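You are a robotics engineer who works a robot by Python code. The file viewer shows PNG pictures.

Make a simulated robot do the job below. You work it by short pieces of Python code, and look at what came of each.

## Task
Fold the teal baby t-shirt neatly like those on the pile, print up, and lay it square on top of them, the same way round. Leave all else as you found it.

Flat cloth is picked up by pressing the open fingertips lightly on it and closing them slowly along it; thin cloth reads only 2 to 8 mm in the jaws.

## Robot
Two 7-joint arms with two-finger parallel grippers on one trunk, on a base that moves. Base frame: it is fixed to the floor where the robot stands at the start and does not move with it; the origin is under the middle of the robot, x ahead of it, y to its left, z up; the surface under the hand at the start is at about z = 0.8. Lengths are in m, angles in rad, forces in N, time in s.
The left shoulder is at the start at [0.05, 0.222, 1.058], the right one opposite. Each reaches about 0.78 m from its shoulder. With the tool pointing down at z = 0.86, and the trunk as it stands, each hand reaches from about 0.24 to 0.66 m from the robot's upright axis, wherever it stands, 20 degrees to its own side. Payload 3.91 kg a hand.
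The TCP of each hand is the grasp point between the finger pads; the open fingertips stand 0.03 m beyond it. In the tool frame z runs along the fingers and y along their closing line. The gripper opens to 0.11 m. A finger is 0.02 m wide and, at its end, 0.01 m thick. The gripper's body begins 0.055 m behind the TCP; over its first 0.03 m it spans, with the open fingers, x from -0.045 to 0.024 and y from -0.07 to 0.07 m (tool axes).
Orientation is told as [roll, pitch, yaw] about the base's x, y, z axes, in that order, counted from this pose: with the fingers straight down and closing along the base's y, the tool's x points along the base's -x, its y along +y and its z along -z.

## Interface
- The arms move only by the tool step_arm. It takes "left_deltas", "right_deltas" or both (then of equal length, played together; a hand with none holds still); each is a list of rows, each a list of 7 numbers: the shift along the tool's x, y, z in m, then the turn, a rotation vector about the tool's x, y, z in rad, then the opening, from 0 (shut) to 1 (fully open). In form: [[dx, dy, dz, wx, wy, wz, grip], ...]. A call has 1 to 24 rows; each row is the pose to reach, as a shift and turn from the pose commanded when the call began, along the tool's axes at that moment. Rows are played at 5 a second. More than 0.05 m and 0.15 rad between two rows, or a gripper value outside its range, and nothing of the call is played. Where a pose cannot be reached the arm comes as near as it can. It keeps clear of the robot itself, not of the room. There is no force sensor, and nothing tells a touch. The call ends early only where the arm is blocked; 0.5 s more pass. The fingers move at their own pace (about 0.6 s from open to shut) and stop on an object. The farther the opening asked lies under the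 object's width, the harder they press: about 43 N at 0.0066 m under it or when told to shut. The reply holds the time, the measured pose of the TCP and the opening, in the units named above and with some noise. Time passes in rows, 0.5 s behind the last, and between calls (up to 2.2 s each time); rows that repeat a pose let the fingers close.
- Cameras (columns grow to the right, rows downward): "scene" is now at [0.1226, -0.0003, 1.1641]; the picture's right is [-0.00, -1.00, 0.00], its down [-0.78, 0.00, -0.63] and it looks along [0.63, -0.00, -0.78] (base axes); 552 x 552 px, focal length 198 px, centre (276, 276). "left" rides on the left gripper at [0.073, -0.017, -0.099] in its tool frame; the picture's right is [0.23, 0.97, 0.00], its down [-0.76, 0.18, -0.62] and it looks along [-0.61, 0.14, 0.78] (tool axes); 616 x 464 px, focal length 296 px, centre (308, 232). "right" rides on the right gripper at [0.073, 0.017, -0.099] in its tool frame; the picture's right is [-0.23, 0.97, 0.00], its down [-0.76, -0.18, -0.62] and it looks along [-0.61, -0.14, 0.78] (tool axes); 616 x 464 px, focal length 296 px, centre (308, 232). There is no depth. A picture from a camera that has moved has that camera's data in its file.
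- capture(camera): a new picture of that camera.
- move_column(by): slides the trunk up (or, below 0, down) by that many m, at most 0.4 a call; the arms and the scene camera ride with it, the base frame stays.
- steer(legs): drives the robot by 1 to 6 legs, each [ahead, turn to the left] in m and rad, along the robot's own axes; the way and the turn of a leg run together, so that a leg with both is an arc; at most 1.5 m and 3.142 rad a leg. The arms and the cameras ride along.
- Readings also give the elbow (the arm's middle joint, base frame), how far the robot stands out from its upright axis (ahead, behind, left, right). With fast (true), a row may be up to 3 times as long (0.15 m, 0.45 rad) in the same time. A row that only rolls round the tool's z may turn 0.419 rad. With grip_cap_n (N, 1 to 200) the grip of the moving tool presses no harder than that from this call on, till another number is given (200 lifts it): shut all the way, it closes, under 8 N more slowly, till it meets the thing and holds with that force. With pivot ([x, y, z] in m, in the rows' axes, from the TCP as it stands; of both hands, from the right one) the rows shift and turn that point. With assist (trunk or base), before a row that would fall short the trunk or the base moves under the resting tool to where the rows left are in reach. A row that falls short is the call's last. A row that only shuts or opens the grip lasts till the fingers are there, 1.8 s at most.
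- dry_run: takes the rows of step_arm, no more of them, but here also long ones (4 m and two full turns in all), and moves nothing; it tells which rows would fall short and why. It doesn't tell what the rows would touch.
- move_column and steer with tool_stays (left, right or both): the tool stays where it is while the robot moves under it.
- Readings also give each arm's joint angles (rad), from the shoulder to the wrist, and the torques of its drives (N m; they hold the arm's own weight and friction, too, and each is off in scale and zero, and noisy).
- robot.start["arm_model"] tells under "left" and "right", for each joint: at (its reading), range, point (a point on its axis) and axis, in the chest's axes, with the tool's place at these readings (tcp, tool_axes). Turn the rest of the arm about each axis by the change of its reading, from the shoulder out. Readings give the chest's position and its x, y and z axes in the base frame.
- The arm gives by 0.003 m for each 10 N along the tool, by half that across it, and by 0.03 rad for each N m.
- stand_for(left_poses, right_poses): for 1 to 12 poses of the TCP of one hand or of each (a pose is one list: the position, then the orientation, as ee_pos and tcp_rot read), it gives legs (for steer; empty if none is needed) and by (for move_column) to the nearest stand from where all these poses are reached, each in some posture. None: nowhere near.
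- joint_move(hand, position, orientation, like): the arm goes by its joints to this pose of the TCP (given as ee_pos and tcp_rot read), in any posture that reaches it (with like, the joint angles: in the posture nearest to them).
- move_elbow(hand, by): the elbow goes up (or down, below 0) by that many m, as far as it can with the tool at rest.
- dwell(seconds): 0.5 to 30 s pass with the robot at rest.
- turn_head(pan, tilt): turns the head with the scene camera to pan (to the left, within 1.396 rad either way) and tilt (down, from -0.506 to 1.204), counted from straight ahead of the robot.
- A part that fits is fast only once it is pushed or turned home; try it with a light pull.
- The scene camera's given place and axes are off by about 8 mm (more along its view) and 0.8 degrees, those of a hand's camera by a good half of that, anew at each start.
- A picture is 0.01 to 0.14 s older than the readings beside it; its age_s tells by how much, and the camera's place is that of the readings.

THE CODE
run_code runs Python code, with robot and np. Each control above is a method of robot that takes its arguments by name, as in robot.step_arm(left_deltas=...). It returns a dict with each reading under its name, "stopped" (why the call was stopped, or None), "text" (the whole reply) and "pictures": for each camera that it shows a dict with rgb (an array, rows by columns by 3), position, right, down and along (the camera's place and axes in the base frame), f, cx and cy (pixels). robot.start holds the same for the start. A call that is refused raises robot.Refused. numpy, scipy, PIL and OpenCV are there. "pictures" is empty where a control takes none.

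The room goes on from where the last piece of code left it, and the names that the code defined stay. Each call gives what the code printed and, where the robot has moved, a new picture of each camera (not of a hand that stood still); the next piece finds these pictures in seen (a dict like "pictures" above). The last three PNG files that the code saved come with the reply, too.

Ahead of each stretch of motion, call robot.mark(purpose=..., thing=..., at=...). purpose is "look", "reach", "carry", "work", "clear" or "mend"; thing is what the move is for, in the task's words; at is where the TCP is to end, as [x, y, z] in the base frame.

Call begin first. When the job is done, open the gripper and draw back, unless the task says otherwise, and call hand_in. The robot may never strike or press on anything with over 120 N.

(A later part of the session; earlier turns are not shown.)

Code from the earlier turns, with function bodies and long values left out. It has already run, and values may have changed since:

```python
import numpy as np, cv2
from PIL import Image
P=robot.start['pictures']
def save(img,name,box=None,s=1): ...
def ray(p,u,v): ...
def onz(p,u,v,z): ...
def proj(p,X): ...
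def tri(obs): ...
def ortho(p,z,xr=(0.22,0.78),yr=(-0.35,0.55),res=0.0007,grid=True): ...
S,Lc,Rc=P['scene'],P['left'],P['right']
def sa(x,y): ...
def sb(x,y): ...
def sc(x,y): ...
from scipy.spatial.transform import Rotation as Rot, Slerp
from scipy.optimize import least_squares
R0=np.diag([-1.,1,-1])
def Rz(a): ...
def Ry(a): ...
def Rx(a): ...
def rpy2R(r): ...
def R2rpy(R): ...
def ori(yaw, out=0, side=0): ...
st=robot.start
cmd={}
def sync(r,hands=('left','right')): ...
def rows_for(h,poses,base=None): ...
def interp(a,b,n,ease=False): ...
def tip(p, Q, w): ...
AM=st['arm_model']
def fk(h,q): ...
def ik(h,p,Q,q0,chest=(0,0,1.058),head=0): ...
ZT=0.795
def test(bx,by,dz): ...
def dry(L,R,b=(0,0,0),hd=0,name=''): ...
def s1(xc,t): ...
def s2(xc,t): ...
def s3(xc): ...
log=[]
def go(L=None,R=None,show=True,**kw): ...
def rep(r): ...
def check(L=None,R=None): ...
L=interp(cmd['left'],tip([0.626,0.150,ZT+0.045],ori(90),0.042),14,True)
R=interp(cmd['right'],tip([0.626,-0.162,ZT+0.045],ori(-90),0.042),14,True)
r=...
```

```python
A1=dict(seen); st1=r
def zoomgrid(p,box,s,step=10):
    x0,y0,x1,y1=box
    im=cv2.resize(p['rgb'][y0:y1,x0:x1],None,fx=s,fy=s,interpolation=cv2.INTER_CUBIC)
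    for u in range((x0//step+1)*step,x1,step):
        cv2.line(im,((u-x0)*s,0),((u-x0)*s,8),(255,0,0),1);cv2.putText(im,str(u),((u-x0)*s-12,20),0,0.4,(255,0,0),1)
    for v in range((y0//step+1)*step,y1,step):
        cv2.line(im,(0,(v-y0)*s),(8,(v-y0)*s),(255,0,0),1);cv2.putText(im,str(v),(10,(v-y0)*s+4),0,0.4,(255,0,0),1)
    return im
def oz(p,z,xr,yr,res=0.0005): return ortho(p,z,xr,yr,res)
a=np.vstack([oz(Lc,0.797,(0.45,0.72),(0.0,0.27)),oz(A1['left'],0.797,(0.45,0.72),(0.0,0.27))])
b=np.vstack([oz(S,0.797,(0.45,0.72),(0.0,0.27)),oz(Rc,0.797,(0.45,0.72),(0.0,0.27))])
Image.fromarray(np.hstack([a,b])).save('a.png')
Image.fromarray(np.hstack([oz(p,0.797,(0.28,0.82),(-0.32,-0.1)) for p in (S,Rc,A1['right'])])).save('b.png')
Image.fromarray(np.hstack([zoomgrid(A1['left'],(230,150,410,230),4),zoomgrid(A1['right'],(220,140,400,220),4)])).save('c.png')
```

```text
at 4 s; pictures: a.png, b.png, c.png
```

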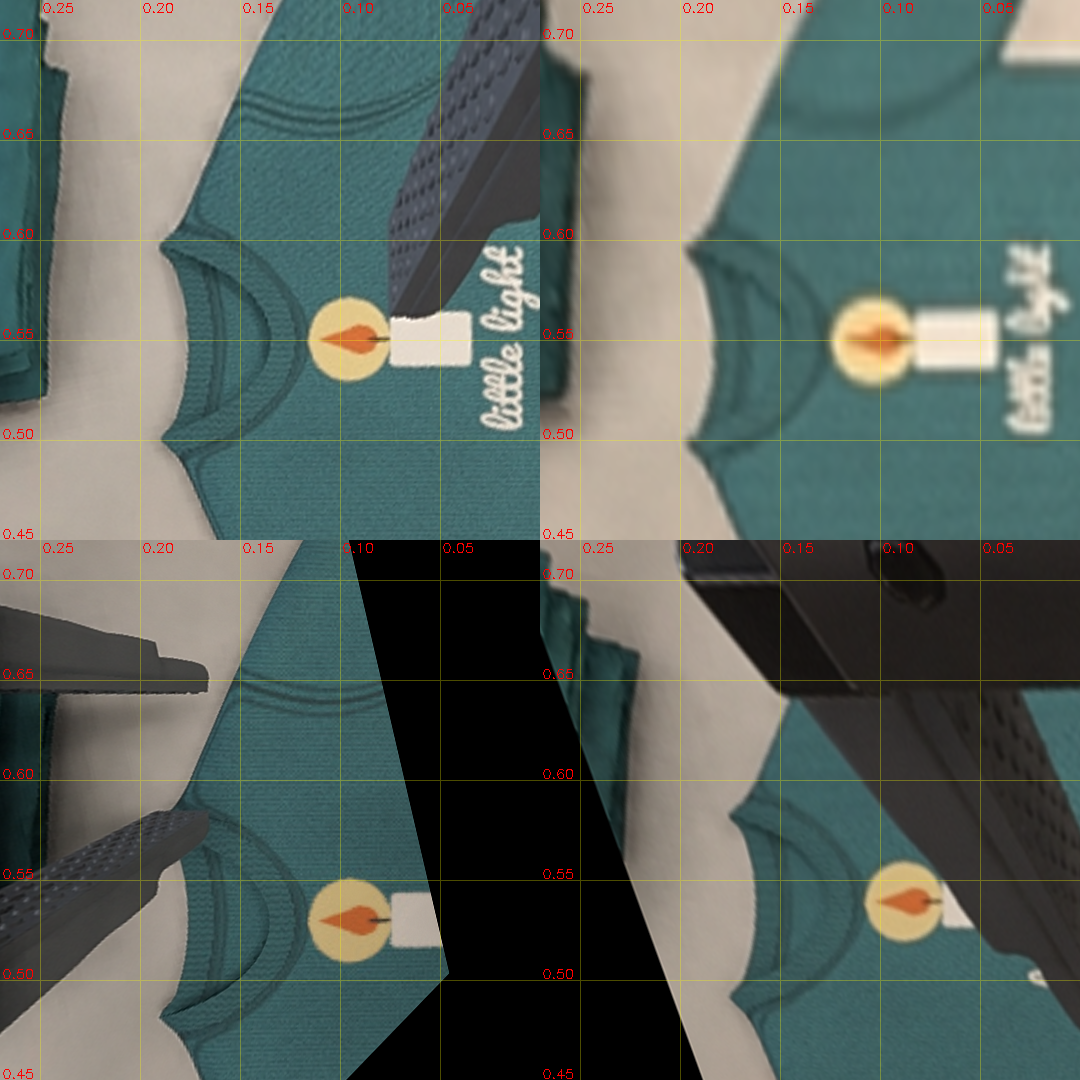

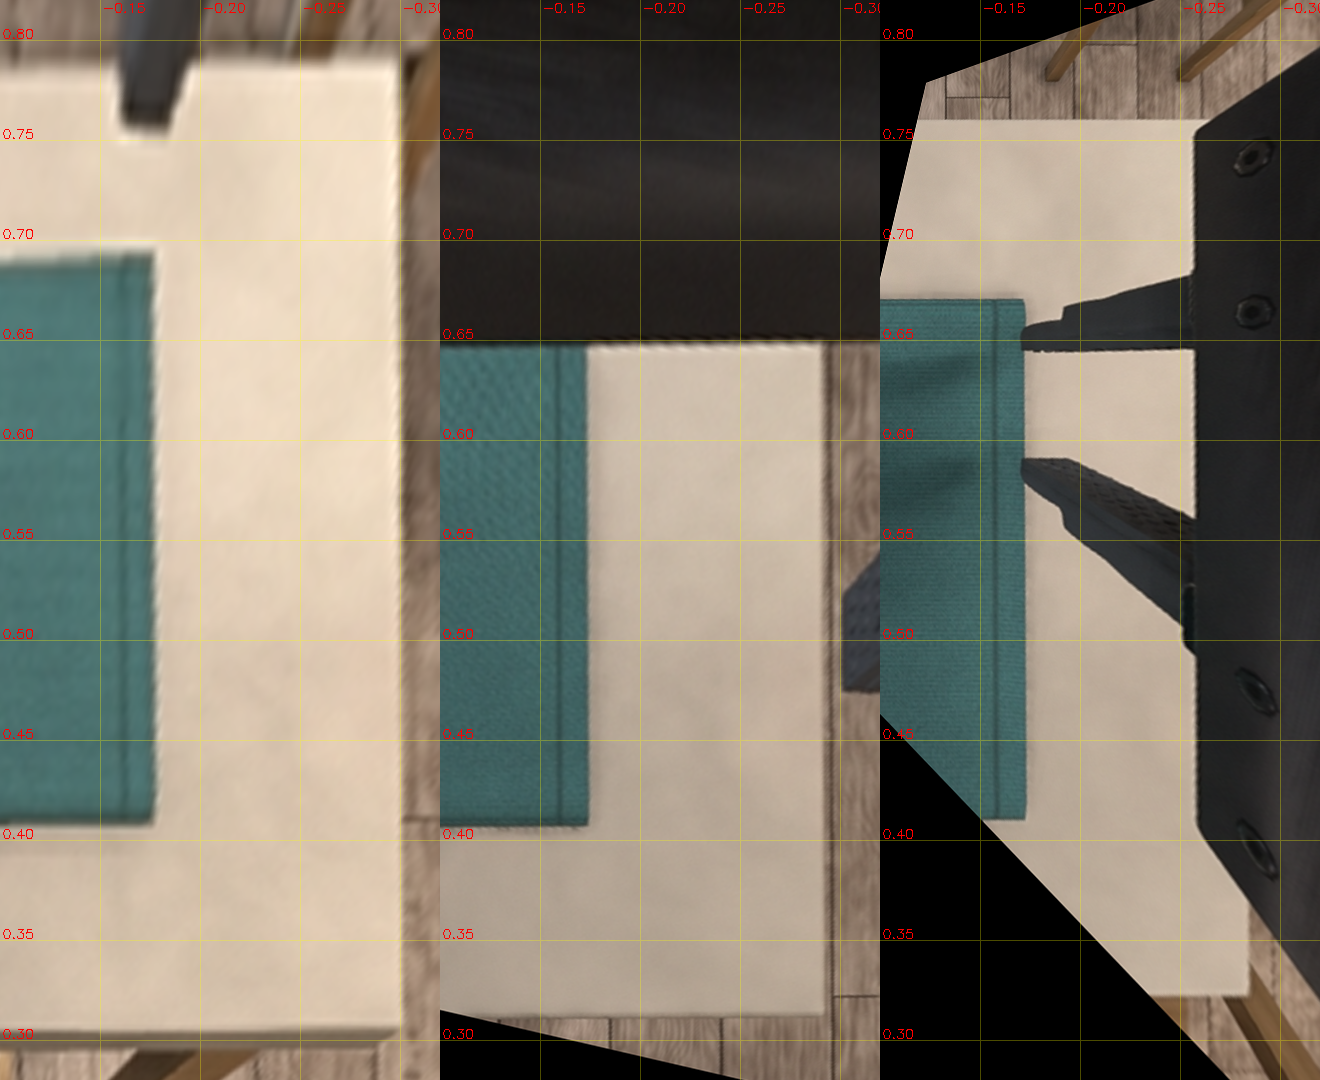

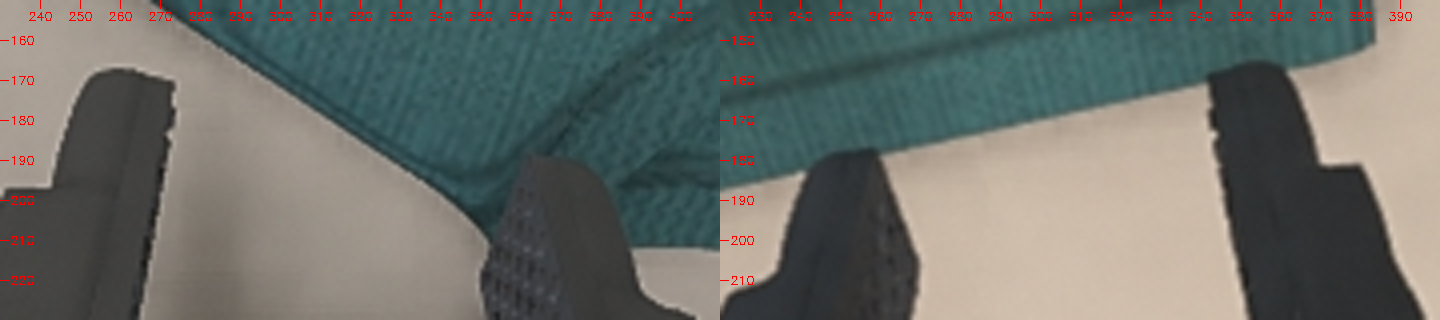

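```python
def fromo(p,c,r,x1,y1,z=0.797,res=0.0005): return proj(p,[x1-r*res,y1-c*res,z])
fa=lambda p,c,r:fromo(p,c%540,r%540,0.72,0.27)
fb=lambda p,c,r:fromo(p,c%440,r,0.82,-0.1)
L1,R1=A1['left'],A1['right']
obs=[]
def ad(n,cam,p,uv,s=0.7): obs.append((n,cam,p,np.array(uv,float),s))
for n,c,rr in [('disc',349,339),('nn',161,440),('fn',160,246),('cb',472,366),('ct',390,366)]: ad(n,'left',Lc,fa(Lc,c,rr))
for n,c,rr in [('disc',873,341),('nn',686,442),('fn',686,248),('cb',997,369)]: ad(n,'scene',S,fa(S,c,rr))
for n,c,rr in [('disc',350,920),('nn',160,1017),('ct',391,947)]: ad(n,'left',L1,fa(L1,c,rr),1)
for n,c,rr in [('disc',904,902),('nn',730,997),('fn',730,816)]: ad(n,'right',Rc,fa(Rc,c,rr))
for n,c,rr in [('hf',155,251),('hn',155,824),('Tn',401,1028)]: ad(n,'scene',S,fb(S,c,rr))
for n,c,rr in [('hn',589,826),('Tn',827,1016)]: ad(n,'right',Rc,fb(Rc,c,rr))
for n,c,rr in [('hf',1024,299),('hn',1026,819),('Tn',1248,996)]: ad(n,'right',R1,fb(R1,c,rr),1)
ad('pn','scene',S,sa(677,442));ad('pn','right',Rc,(461,71.5))
ad('sn','scene',S,sa(701,490));ad('sn','right',Rc,(447.5,37))
ad('sf','scene',S,sa(632,109));ad('sf','left',Lc,(160+247/5,20+1301/5),1.5)
def toolpt(r,h,x): return np.array(r[h+'_ee_pos'])+rpy2R(r[h+'_tcp_rot'])@np.array(x)
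tipobs=[('left',L1,st1,-0.021,(273.5,170.5)),('left',L1,st1,0.021,(362,188.5)),('right',R1,st1,-0.021,(259.5,177)),('right',R1,st1,0.021,(342,159)),
        ('left',Lc,st,-0.055,(198.5,154)),('left',Lc,st,0.055,(426,202)),('right',Rc,st,-0.055,(200,190)),('right',Rc,st,0.055,(412,143))]
def corr(p,e):
    B=np.stack([p['right'],p['down'],p['along']],1);B2=B@Rot.from_rotvec(e[3:]).as_matrix()
    q=dict(p);q['position']=p['position']+B@e[:3];q['right'],q['down'],q['along']=B2.T;return q
names=sorted({o[0] for o in obs});ci={'scene':0,'left':1,'right':2}
def resid(x,detail=False):
    E=x[:18].reshape(3,6);z=x[18];tx=x[19];pts=x[20:].reshape(-1,3);out=[]
    for n,cam,p,uv,s in obs:
        e=(proj(corr(p,E[ci[cam]]),pts[names.index(n)])-uv);out+=list(e/s)
        if detail: print(n,cam,e.round(1))
    for h,p,rr,y,uv in tipobs:
        e=(proj(corr(p,E[ci[h]]),toolpt(rr,h,[tx,y,0.03]))-uv);out+=list(e/1.5)
        if detail: print('tip',h,e.round(1))
    for i,n in enumerate(names): out.append((pts[i,2]-(z-0.003 if n[0]=='T' else z))/0.001)
    out+=list(E[0]/[.006,.006,.01,.012,.012,.012])+list(E[1]/[.004,.004,.005,.007,.007,.007])+list(E[2]/[.004,.004,.005,.007,.007,.007])+[(tx-0.009)/0.002]
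    return np.array(out)
x0=np.r_[np.zeros(18),0.797,0.01,np.concatenate([onz([o for o in obs if o[0]==n][0][2],*[o for o in obs if o[0]==n][0][3],0.797) for n in names])]
s=least_squares(resid,x0);resid(s.x,True)
cov=np.linalg.inv(s.jac.T@s.jac)
EC=s.x[:18].reshape(3,6);print(EC.round(4),'z',s.x[18],'+-',cov[18,18]**.5,'tx',s.x[19],s.cost)
for n,pp in zip(names,s.x[20:].reshape(-1,3)): print(n,pp.round(4))
```

```text
disc left [ 0.  -0.3]
nn left [-0.5  0.1]
fn left [-0.1 -0.2]
cb left [ 0.2 -0.1]
ct left [ 0.5 -0.3]
disc scene [ 0.3 -0.2]
nn scene [0.1 0.1]
fn scene [-0.  -0.1]
cb scene [ 0.4 -0.2]
disc left [-0.4 -0.1]
nn left [0.2 0.8]
ct left [-0.1 -0.4]
disc right [-0.1 -0.2]
nn right [0.2 0.1]
fn right [0.2 0.2]
hf scene [0.1 0.8]
hn scene [-0.2 -0.3]
Tn scene [-0.  -0.2]
hn right [-0.6  0.4]
Tn right [ 0.6 -0.6]
hf right [ 0.2 -0. ]
hn right [-0.6 -0.3]
Tn right [0.8 1.4]
pn scene [-0.3 -0.3]
pn right [-0.2 -0.1]
sn scene [0.2 0.6]
sn right [0.2 0.2]
sf scene [-0.4 -0.2]
sf left [-0.8 -0.3]
tip left [0.1 2.2]
tip left [-0.7  2.1]
tip right [1.  1.8]
tip right [-0.3  2.4]
tip left [ 0.4 -1.1]
tip left [ 0.9 -2.1]
tip right [-0.3 -3.2]
tip right [-1.1 -1.7]
[[ 0.0045 -0.002   0.0182 -0.0008 -0.0017  0.0012]
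 [-0.0036 -0.0035  0.005   0.0099 -0.0018  0.0058]
 [ 0.0011  0.0015 -0.008  -0.0082  0.0049  0.0031]] z 0.8015420442026193 +- 0.0012391884083703924 tx 0.010360895010456709 24.6988586015527
Tn [ 0.3116 -0.292   0.7985]
cb [0.5288 0.0348 0.8016]
ct [0.5284 0.0747 0.8023]
disc [0.5414 0.094  0.8024]
fn [0.5872 0.1843 0.8013]
hf [ 0.6738 -0.1717  0.802 ]
hn [ 0.4083 -0.1727  0.8007]
nn [0.4948 0.1842 0.8004]
pn [0.4057 0.0331 0.8015]
sf [0.7572 0.0889 0.8014]
sn [0.371  0.0175 0.8017]
at 4 s; pictures: none, as the robot has not moved
```

```python
def C(pics,k): return corr(pics[k],EC[ci[k]])
Sx,Lx,Rx_=C(P,'scene'),C(P,'left'),C(P,'right')
for n,a,b in [('flame',(558,293),(548,675)),('top far right',(943,192),(152,780)),('bot far right',(990,325),(150,668)),('candle br',(548,436),(570,465)),('neck r',(835,155),(272,852)),('neck l',(540,143),(565,908)),('far left',(415,175),(695,882)),('near right top',(762,530),(368,280)),('near right bot',(800,668),(355,180)),('near left',(155,485),(988,440))]:
    X,e=tri([(Sx,*sc(*a)),(Lx,*sb(*b))]);print(n,X.round(4),e)
Image.fromarray(np.hstack([oz(Lx,0.853,(0.46,0.74),(0.18,0.46)),oz(Sx,0.853,(0.46,0.74),(0.18,0.46))])).save('a.png')
Image.fromarray(np.hstack([oz(C(A1,'left'),0.802,(0.48,0.76),(0.02,0.26)),oz(C(A1,'right'),0.802,(0.48,0.76),(-0.26,-0.02))])).save('b.png')
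```

```text
flame [0.6036 0.3113 0.8543] [array([ 0.4, -0.1]), array([ 0.8, -0.2])]
top far right [0.668  0.2292 0.8459] [array([ 0.2, -0.2]), array([ 0.5, -0.3])]
bot far right [0.6687 0.2292 0.8017] [array([ 0.2, -0.1]), array([ 0.5, -0.2])]
candle br [0.5488 0.2952 0.8492] [array([ 0.6, -0.1]), array([ 1.2, -0.2])]
neck r [0.6903 0.2677 0.8445] [array([ 0., -0.]), array([ 0.1, -0. ])]
neck l [0.6903 0.3529 0.8486] [array([ 0.1, -0. ]), array([ 0.1, -0. ])]
far left [0.6719 0.3825 0.849 ] [array([-0.2,  0. ]), array([-0.4,  0. ])]
near right top [0.521  0.2387 0.8411] [array([-0.4,  0.1]), array([-0.9,  0.3])]
near right bot [0.5152 0.2406 0.8022] [array([ 0.3, -0.1]), array([ 0.8, -0.2])]
near left [0.5195 0.3739 0.8567] [array([0.4, 0. ]), array([0.9, 0. ])]
at 4 s; pictures: a.png, b.png
```

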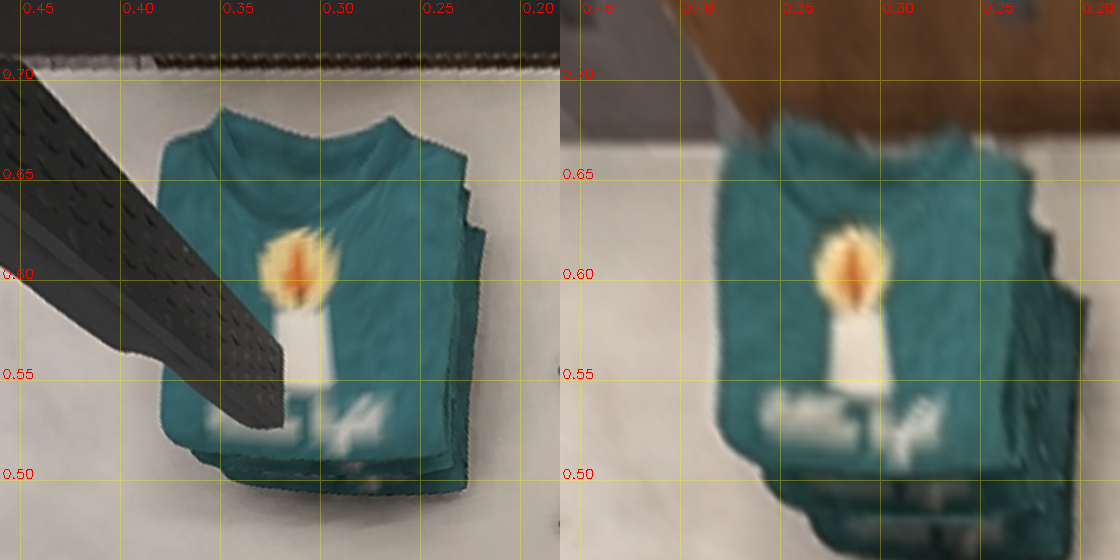

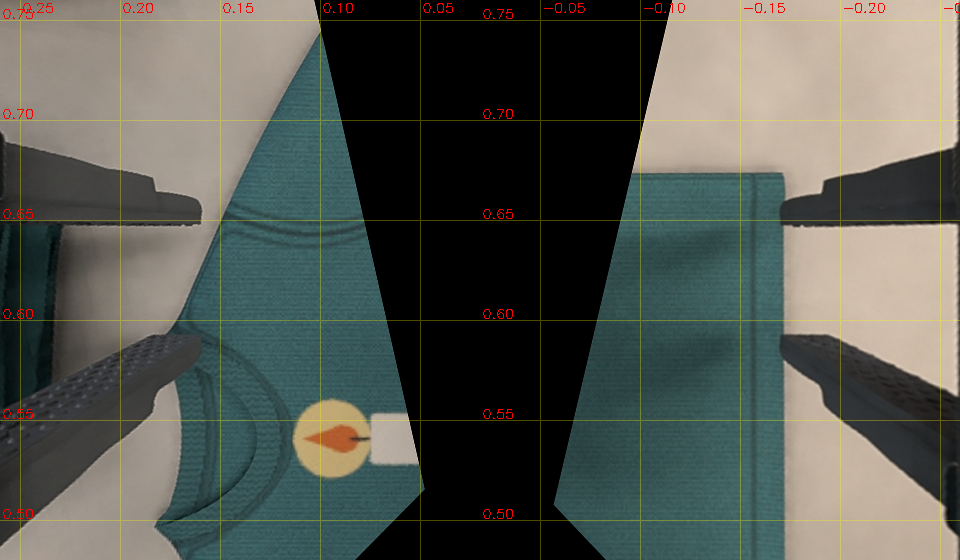

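```python
ZT=0.7995
def seg(h,*steps):
    a=cmd[h];out=[]
    for b,n in steps:
        out+=interp(a,b,n);a=b
    return out
L=seg('left',(tip([0.616,0.147,ZT+0.015],ori(90),0.042),3),(tip([0.616,0.147,ZT+0.004],ori(90),0.042),2),(tip([0.616,0.147,ZT],ori(90),0.042),2))
R=seg('right',(tip([0.616,-0.160,ZT+0.015],ori(-90),0.042),3),(tip([0.616,-0.160,ZT+0.004],ori(-90),0.042),2),(tip([0.616,-0.160,ZT],ori(-90),0.042),2))
robot.mark(purpose='reach',thing='teal baby t-shirt',at=[0.616,0.147,0.83])
r=go(L,R)
```

```text
left tip [0.6147 0.1481 0.8027] err mm [-1.2  1.2  3.2] rot [-0.3  0.1 -0.1] open 0.0421 
   q [1.518, 0.155, -1.618, 0.578, -1.546, 1.499, -1.148] tq [14.12, -0.74, 2.86, 0.38, -0.02, -0.32, -0.04]
right tip [ 0.6152 -0.1614  0.8023] err mm [-0.9 -1.3  2.8] rot [-0.2 -0.2 -0.1] open 0.0419 
   q [1.548, 0.188, -1.712, 0.611, -1.468, 1.47, -1.148] tq [13.68, 0.04, 2.72, -0.3, 0.01, -0.13, 0.01]
t 5.2 chest [-0.0018, -0.0011, 1.058]
at 5 s; pictures: scene, right, left
```

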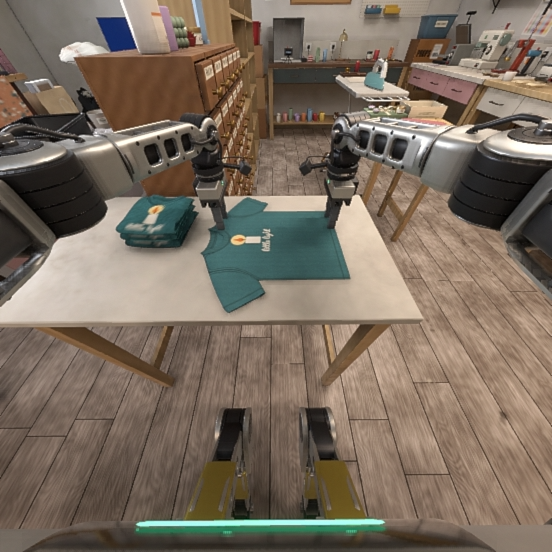

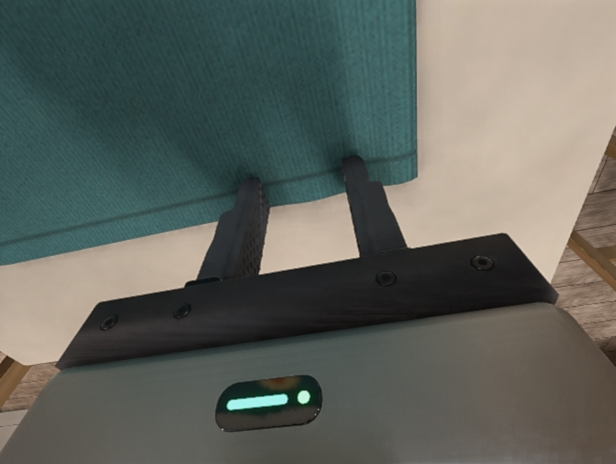

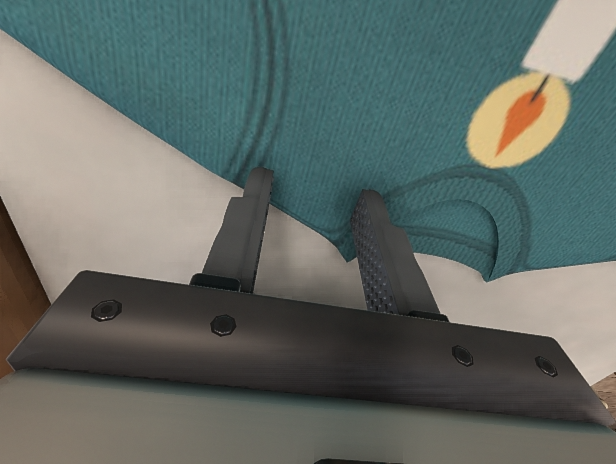

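```python
def closing(h,n=8,hold=2):
    p,Q,g=cmd[h]
    return [[p.copy(),Q,g*(1-i/n)] for i in range(1,n+1)]+[[p.copy(),Q,0.0]]*hold
robot.mark(purpose='work',thing='teal baby t-shirt',at=[0.616,0.147,0.83])
r=go(closing('left',8,1),closing('right',8,1))
```

```text
left tip [0.6148 0.1477 0.8029] err mm [-1.1  0.7  3.4] rot [-0.1  0.1 -0.2] open 0.0034 
   q [1.52, 0.154, -1.618, 0.579, -1.548, 1.499, -1.147] tq [13.82, -0.4, 2.64, 0.68, 0.03, -0.06, -0.02]
right tip [ 0.6155 -0.1608  0.8023] err mm [-0.7 -0.8  2.8] rot [-0.  -0.3 -0.2] open 0.0031 
   q [1.548, 0.192, -1.71, 0.62, -1.466, 1.464, -1.145] tq [13.77, -0.52, 2.83, -0.54, 0.08, 0.06, -0.04]
t 8.8 chest [-0.0016, -0.0011, 1.0578]
at 9 s; pictures: scene, right, left
```

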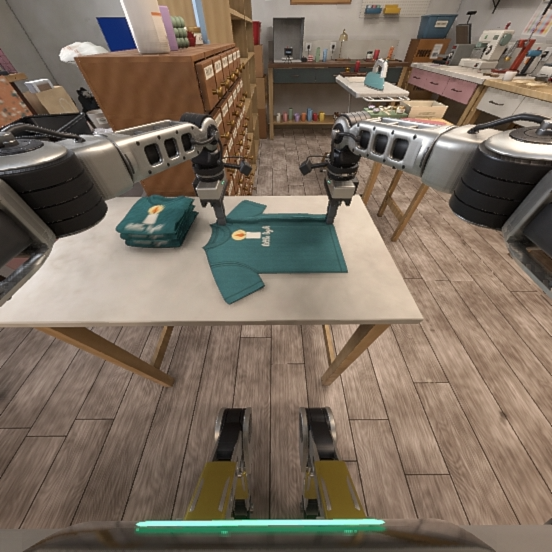

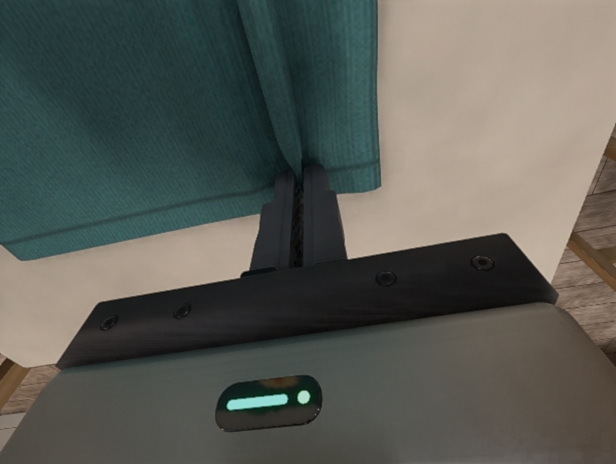

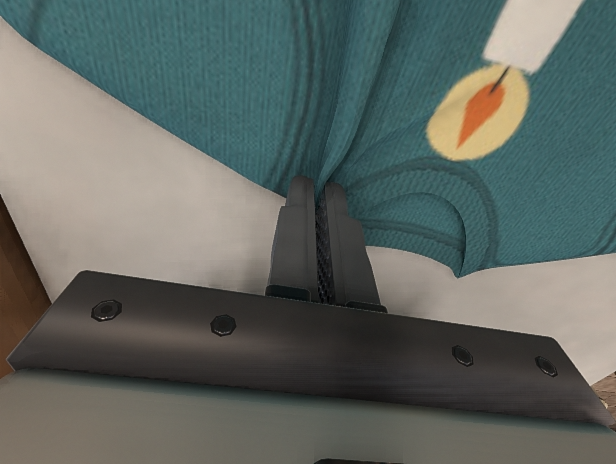

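```python
def path(h,keys,n):
    # keys: list of poses; smooth spline through them, resampled evenly in n rows
    from scipy.interpolate import PchipInterpolator as PI
    ks=[cmd[h]]+keys
    pts=np.array([k[0]+0.03*k[1][:,2] for k in ks]);rs=Rot.from_matrix([k[1] for k in ks])
    d=np.maximum(np.linalg.norm(np.diff(pts,axis=0),axis=1),(rs[:-1].inv()*rs[1:]).magnitude()*0.25)+1e-4
    t=np.r_[0,np.cumsum(d)]/d.sum();return sample(ks,t,n)
def sample(ks,t,n):
    from scipy.interpolate import PchipInterpolator as PI
    pts=np.array([k[0]+0.03*k[1][:,2] for k in ks]);rs=Rot.from_matrix([k[1] for k in ks])
    t=np.array(t,float)/t[-1]
    f=PI(t,pts);sl=Slerp(t,rs);out=[]
    for i in range(1,n+1):
        u=min(i/n,t[-1]);Q=sl(u).as_matrix();out.append([f(u)-0.03*Q[:,2],Q,float(np.interp(u,t,[k[2] for k in ks]))])
    return out
def both(keys,n,yl,yr):
    t=[k[0] for k in keys]
    L=sample([cmd['left']]+[tip([x,yl,ZT+z],ori(90,o),w) for _,x,z,o,w in keys],[0]+t,n)
    R=sample([cmd['right']]+[tip([x,yr,ZT+z],ori(-90,o),w) for _,x,z,o,w in keys],[0]+t,n)
    return L,R
L,R=both([(2,0.616,0.02,0,0),(9,0.635,0.16,18,0)],9,0.148,-0.161)
if check(L,R):
    robot.mark(purpose='work',thing='teal baby t-shirt',at=[0.626,0.148,0.99])
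    r=go(L,R)
```

```text
left_deltas 9 rows, max step 0.026 m 0.045 rad
right_deltas 9 rows, max step 0.026 m 0.045 rad
every row is in reach
left tip [0.6348 0.1472 0.9592] err mm [-0.  -0.7 -0.2] rot [-0.1  0.3 -0.2] open 0.0034 
   q [1.782, 0.349, -1.569, 0.991, -1.628, 1.491, -0.925] tq [15.47, -0.58, 4.94, -0.2, -0.17, -0.38, 0.0]
right tip [ 0.6331 -0.1611  0.9604] err mm [-1.7 -0.1  1. ] rot [ 0.1  0.4 -0.2] open 0.0028 
   q [1.845, 0.384, -1.693, 1.018, -1.527, 1.438, -0.934] tq [15.39, -0.8, 4.95, -1.64, -0.26, -0.23, -0.04]
t 11.1 chest [0.0002, 0.0012, 1.0589]
at 11 s; pictures: scene, right, left
```

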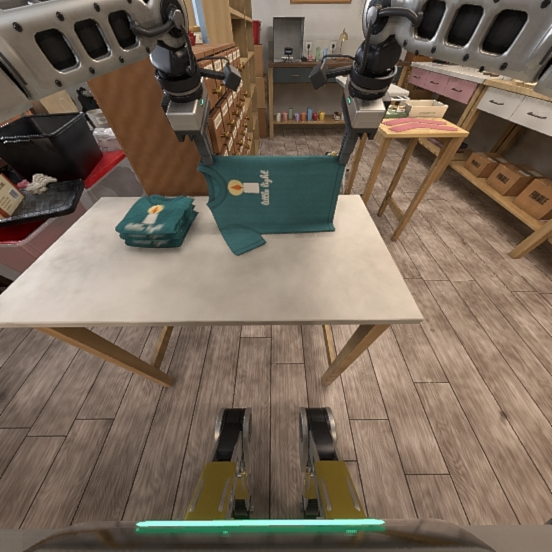

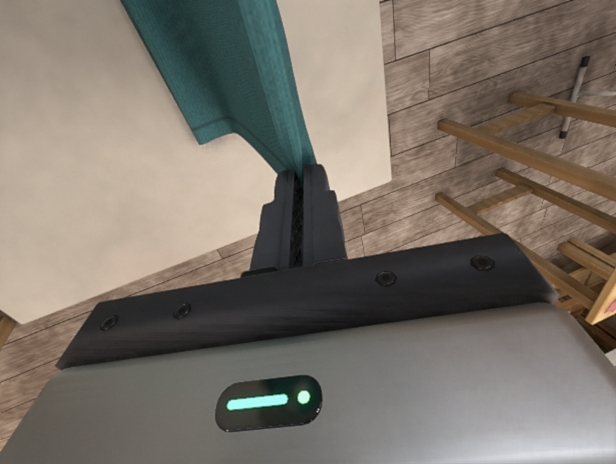

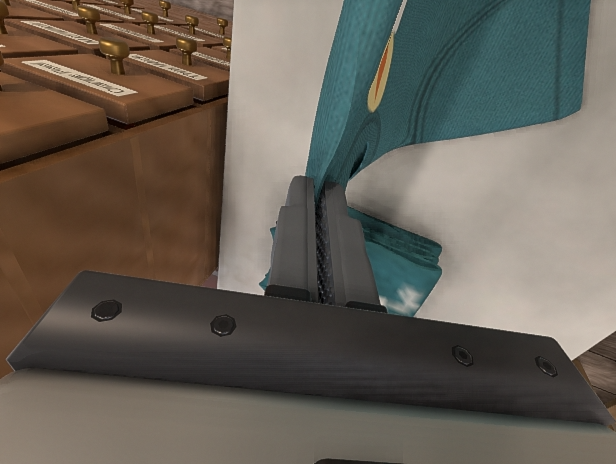

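```python
B1=dict(seen);l=C(B1,'left');s_=C(B1,'scene')
def plane(p,a,b):
    o,d1=ray(p,*a);_,d2=ray(p,*b);n=np.cross(d1,d2);return n/np.linalg.norm(n),o
n1,o1=plane(l,(0,176),(225,95));n2,o2=plane(Sx,(192,57),(222,190))
for z in (0.8,1.0): print(np.linalg.solve(np.array([n1,n2,[0,0,1]]),[n1@o1,n2@o2,z]).round(3))
save(B1['scene']['rgb'],'a.png',(170,120,380,280),5)
save(B1['right']['rgb'],'b.png',(150,0,380,220),4)
```

```text
[0.803 0.182 0.8  ]
[0.791 0.179 1.   ]
at 11 s; pictures: a.png, b.png
```

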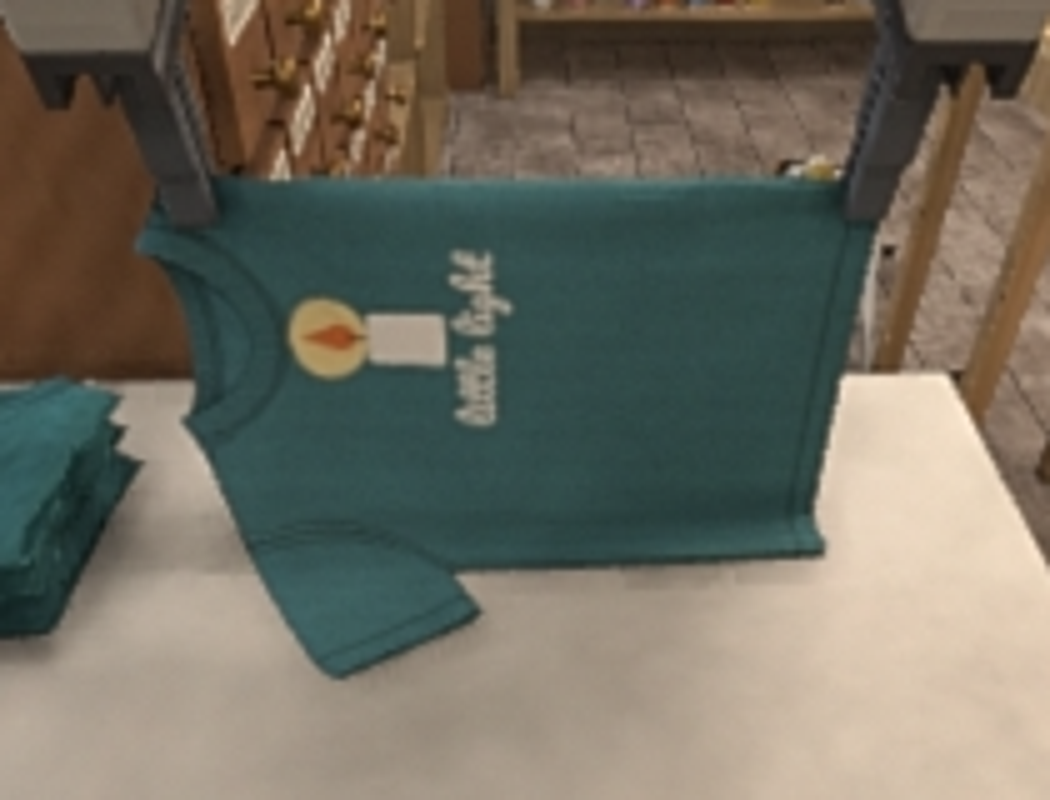

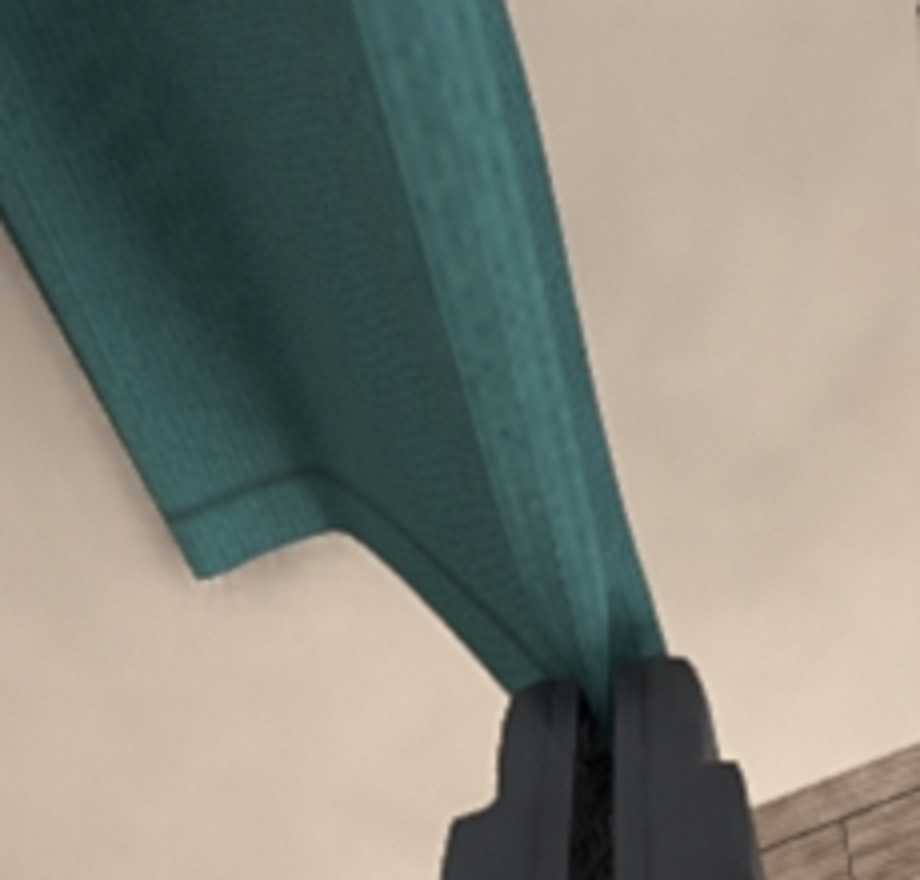

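```python
def s3(xm,cfg,y0=-0.15,y1=0.16,sp=10):
    path=[(y0,0.06,0),(y0,0,0),((y0+y1)/2,0.15,0),(y1,0.015,-15)]
    far=lambda yaw:[tip([xm+0.055,y,ZT+z],ori(yaw,-sp*0.3,s),0.04) for y,z,s in path]
    near=lambda yaw:[tip([xm-0.055,y,ZT+z],ori(yaw,sp,s),0.04) for y,z,s in path]
    return (far(179),near(0)) if cfg==1 else (near(0),far(-179))
import re
def dry2(L,R,b,hd):
    def cv(ps): return [[Rz(-hd)@(p-np.array(b)),Rz(-hd)@Q,g] for p,Q,g in ps]
    kw={}
    if L: kw['left_deltas']=rows_for('left',cv(L))
    if R: kw['right_deltas']=rows_for('right',cv(R))
    t=robot.dry_run(**kw)['text']
    return re.sub(r'; (another|with assist|no other|the last)[^\n]*','',t).replace('hand would fall short','').replace('(1 is at the shoulder)','').replace('\n',' | ')[:300]
for cfg,stands in [(1,[((0.10,0.10,0),-20),((0.10,0.10,0),-30),((0.10,0.15,0),-30),((0.07,0.10,0),-20),((0.05,0.0,0),-10),((0.10,0.07,0),-15)]),(2,[((0.05,0,0),0),((0.05,0.05,0),0),((0.10,0.07,0),0),((0.10,0.07,0),-10),((0.07,0.0,0),0)])]:
    for b,hd in stands: print(cfg,b,hd,dry2(*s3(0.465,cfg),b,hd))
```

```text
1 (0.1, 0.1, 0) -20 right : row 4 (row 4: joint 2 at its end ; short by 0.014 m and 0.017 rad; no clear posture reaches the last pose from here; it does with the base -0.1 m ahead and 0.0 to the left; it does with the tool turned by [0.105, 0.244, -0.017] rad about the base axes
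1 (0.1, 0.1, 0) -30 right : row 4 (row 4: joint 2 at its end ; short by 0.061 m and 0.087 rad; no clear posture reaches the last pose from here; it does with the tool turned by [0.436, 0.279, 0.087] rad about the base axes
1 (0.1, 0.15, 0) -30 right : row 4 (row 4: joint 2 at its end ; short by 0.012 m and 0.017 rad; no clear posture reaches the last pose from here; it does with the base -0.1 m ahead and 0.0 to the left; it does with the tool turned by [0.07, 0.262, -0.017] rad about the base axes
1 (0.07, 0.1, 0) -20 right : row 4 (row 4: joint 2 at its end ; short by 0.017 m and 0.017 rad; no clear posture reaches the last pose from here; it does with the tool turned by [0.105, 0.244, -0.017] rad about the base axes
1 (0.05, 0.0, 0) -10 right : row 4 (row 4: joint 2 at its end ; short by 0.065 m and 0.087 rad; no clear posture reaches the last pose from here; it does with the tool turned by [0.506, 0.105, 0.087] rad about the base axes
1 (0.1, 0.07, 0) -15 right : row 4 (row 4: joint 2 at its end ; short by 0.02 m and 0.035 rad; no clear posture reaches the last pose from here; it does with the tool turned by [0.122, 0.227, -0.017] rad about the base axes
2 (0.05, 0, 0) 0 right : row 4 (row 4: joint 2 at its end ; short by 0.065 m and 0.087 rad; no clear posture reaches the last pose from here; it does with the tool turned by [0.384, -0.349, 0.07] rad about the base axes
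2 (0.05, 0.05, 0) 0 right : row 4 (row 4: joint 2 at its end ; short by 0.015 m and 0.017 rad; no clear posture reaches the last pose from here; it does with the base 0.1 m ahead and 0.0 to the left; it does with the tool turned by [0.192, -0.175, 0.035] rad about the base axes
2 (0.1, 0.07, 0) 0 left : row 1, 2 (row 1: joint 2 at its end ; short by 0.021 m and 0.07 rad
2 (0.1, 0.07, 0) -10 left : row 4 (row 4: joint 4 at its end ; short by 0.056 m and 0.07 rad | right : row 4 (row 4: joint 2 at its end ; short by 0.031 m and 0.035 rad; no clear posture reaches the last pose from here; it does with the tool turned by [0.262, 0.052, -0.017] rad about the base axes
2 (0.07, 0.0, 0) 0 right : row 4 (row 4: joint 2 at its end ; short by 0.053 m and 0.07 rad; no clear posture reaches the last pose from here; it does with the tool turned by [0.524, 0.0, -0.035] rad about the base axes
at 13 s; pictures: scene
```

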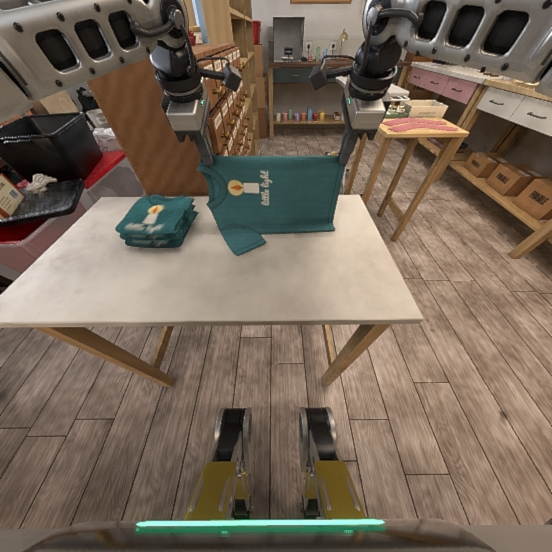

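```python
L,R=both([(5,0.672,0.245,30,0),(10,0.705,0.292,38,0)],10,0.153,-0.156)
if check(L,R):
    robot.mark(purpose='work',thing='teal baby t-shirt',at=[0.687,0.153,1.115])
    r=go(L,R)
```

```text
left_deltas 10 rows, max step 0.021 m 0.042 rad
right_deltas 10 rows, max step 0.021 m 0.042 rad
every row is in reach
left tip [0.707  0.1535 1.0903] err mm [ 2.   0.6 -1.2] rot [-0.1  0.  -0. ] open 0.0035 
   q [1.936, 0.22, -1.531, 0.695, -1.738, 1.33, -1.082] tq [15.39, 0.82, 3.45, 0.18, -0.31, -0.9, 0.04]
right tip [ 0.7043 -0.1566  1.0923] err mm [-0.7 -0.6  0.8] rot [ 0.1 -0.2 -0. ] open 0.0028 
   q [1.976, 0.229, -1.644, 0.705, -1.637, 1.292, -1.075] tq [16.35, 0.16, 3.65, -1.17, -0.36, -0.69, 0.01]
t 15.4 chest [-0.0001, 0.0012, 1.0589]
at 15 s; pictures: scene, right, left
```

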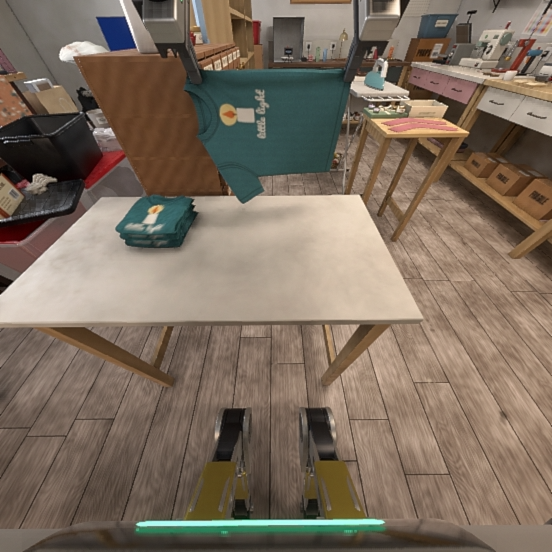

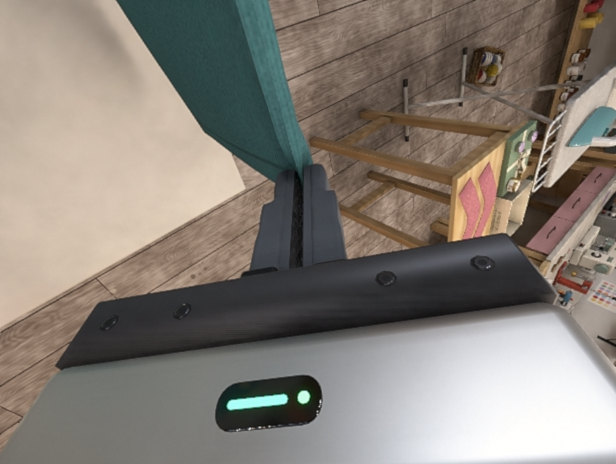

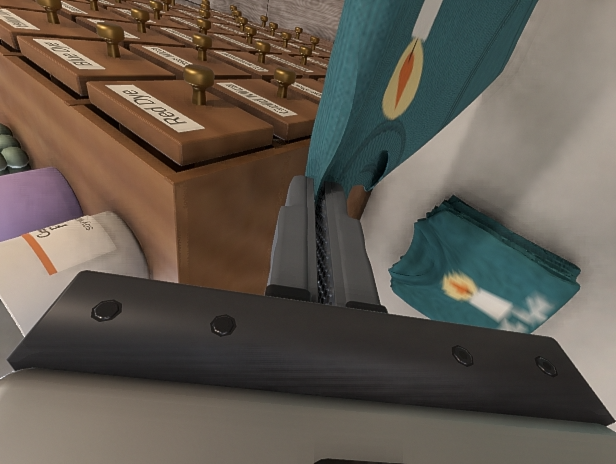

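```python
keys=[(2,0.69,0.272,38,0),(5,0.64,0.238,38,0),(9,0.567,0.188,36,0),(14,0.48,0.12,33,0),(18,0.432,0.06,30,0),(21,0.412,0.024,30,0),(23,0.405,0.011,30,0)]
L,R=both(keys,23,0.157,-0.152)
if check(L,R):
    robot.mark(purpose='work',thing='teal baby t-shirt',at=[0.39,0.157,0.836])
    r=go(L,R)
```

```text
left_deltas 23 rows, max step 0.022 m 0.013 rad
right_deltas 23 rows, max step 0.022 m 0.013 rad
every row is in reach
left tip [0.4042 0.1554 0.8107] err mm [-0.8 -1.5  0.2] rot [-0.2  0.1  0.1] open 0.0035 
   q [1.604, 0.866, -1.852, 2.361, -2.272, 1.368, 0.045] tq [9.13, -0.75, 4.81, 1.74, -0.31, 0.13, 0.06]
right tip [ 0.4072 -0.1522  0.8117] err mm [ 2.2 -0.2  1.2] rot [-0.1  0.   0.2] open 0.0028 
   q [1.731, 0.817, -1.977, 2.349, -2.241, 1.306, 0.105] tq [9.29, 0.0, 4.64, 0.3, -0.43, -0.02, -0.08]
t 21.6 chest [-0.0001, 0.0012, 1.0593]
at 22 s; pictures: scene, right, left
```

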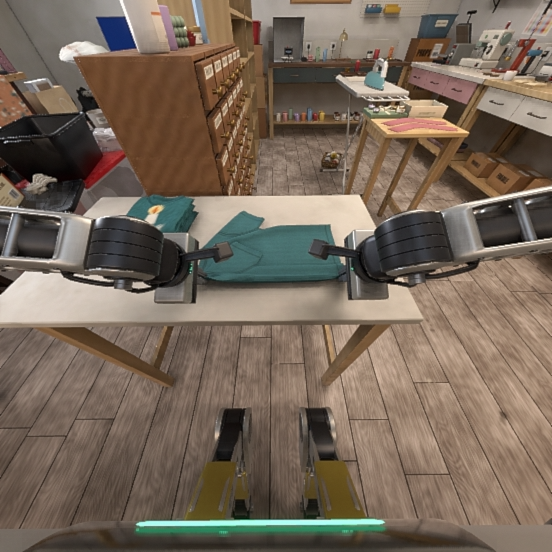

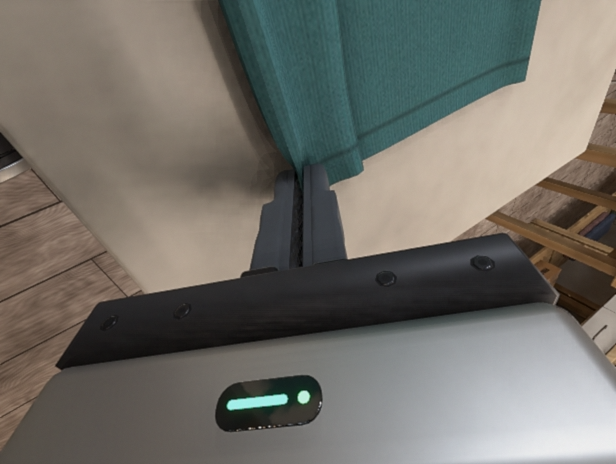

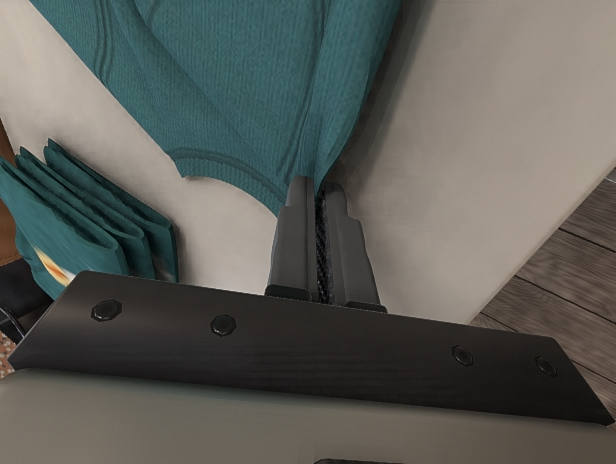

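```python
def rel(h,y,sg,yaw):
    ks=[tip([0.408,y,ZT+0.014],ori(yaw,30),0.02),tip([0.397,y+sg*0.028,ZT+0.02],ori(yaw,27),0.024),tip([0.405,y+sg*0.04,ZT+0.06],ori(yaw,18),0.032),tip([0.45,y+sg*0.045,ZT+0.12],ori(yaw,6),0.04)]
    return sample([cmd[h]]+ks,[0,3,7,10,14],14)
L=rel('left',0.157,1,90);R=rel('right',-0.152,-1,-90)
if check(L,R):
    robot.mark(purpose='clear',thing='teal baby t-shirt',at=[0.447,0.202,0.95])
    r=go(L,R)
```

```text
left_deltas 14 rows, max step 0.023 m 0.052 rad
right_deltas 14 rows, max step 0.023 m 0.052 rad
every row is in reach
left tip [0.4497 0.2042 0.9202] err mm [-0.2  2.3  0.7] rot [-0.2  0.3 -0.3] open 0.0401 
   q [1.857, 0.853, -1.667, 1.843, -1.438, 1.578, -0.59] tq [11.99, -2.14, 6.08, -0.39, -0.04, -0.04, 0.02]
right tip [ 0.4498 -0.1973  0.9204] err mm [-0.2 -0.4  0.9] rot [0.1 0.2 0.2] open 0.0401 
   q [1.963, 0.822, -1.803, 1.84, -1.384, 1.503, -0.586] tq [11.01, -1.19, 5.74, -1.39, -0.18, -0.14, 0.02]
t 24.9 chest [-0.0002, 0.0013, 1.0592]
at 25 s; pictures: scene, right, left
```

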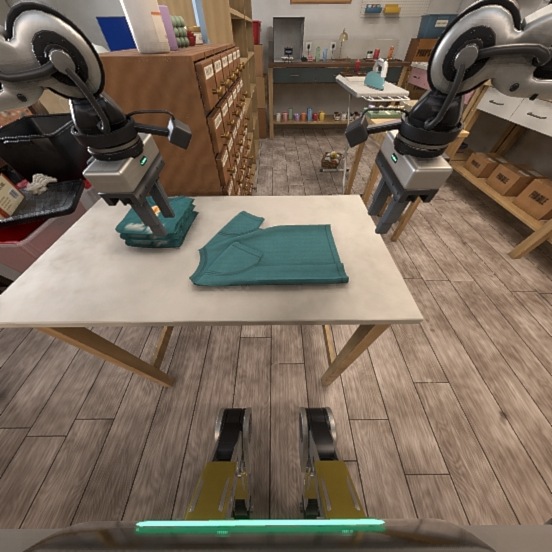

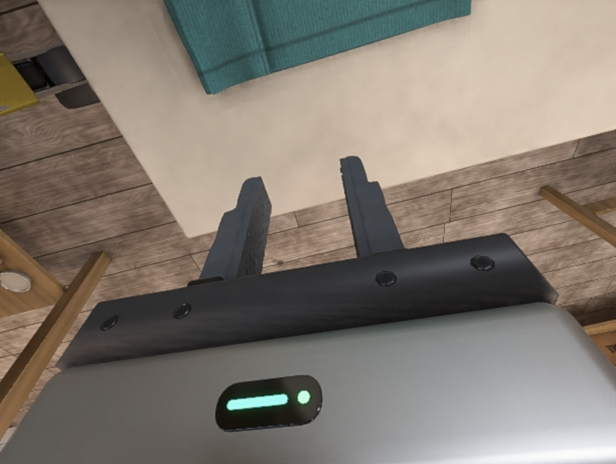

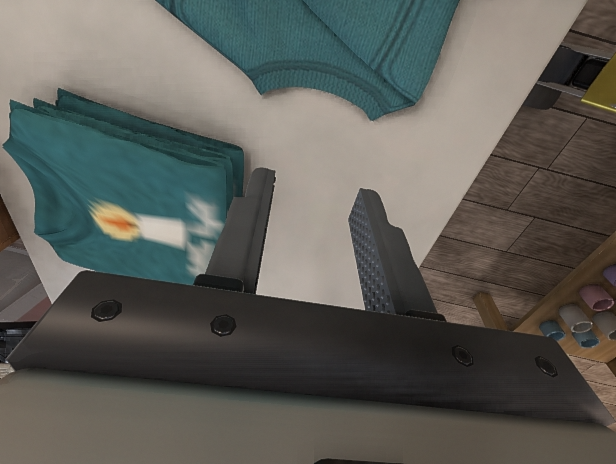

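```python
B2=dict(seen)
Image.fromarray(ortho(C(B2,'scene'),0.803,(0.33,0.75),(-0.24,0.28),0.0004)).save('a.png')
Image.fromarray(np.hstack([oz(C(B2,'left'),0.803,(0.33,0.73),(0.08,0.42)),oz(C(B2,'right'),0.803,(0.33,0.73),(-0.22,-0.04))])).save('b.png')
save(B2['scene']['rgb'],'c.png',(180,200,360,300),7)
```

```text
at 25 s; pictures: a.png, b.png, c.png
```

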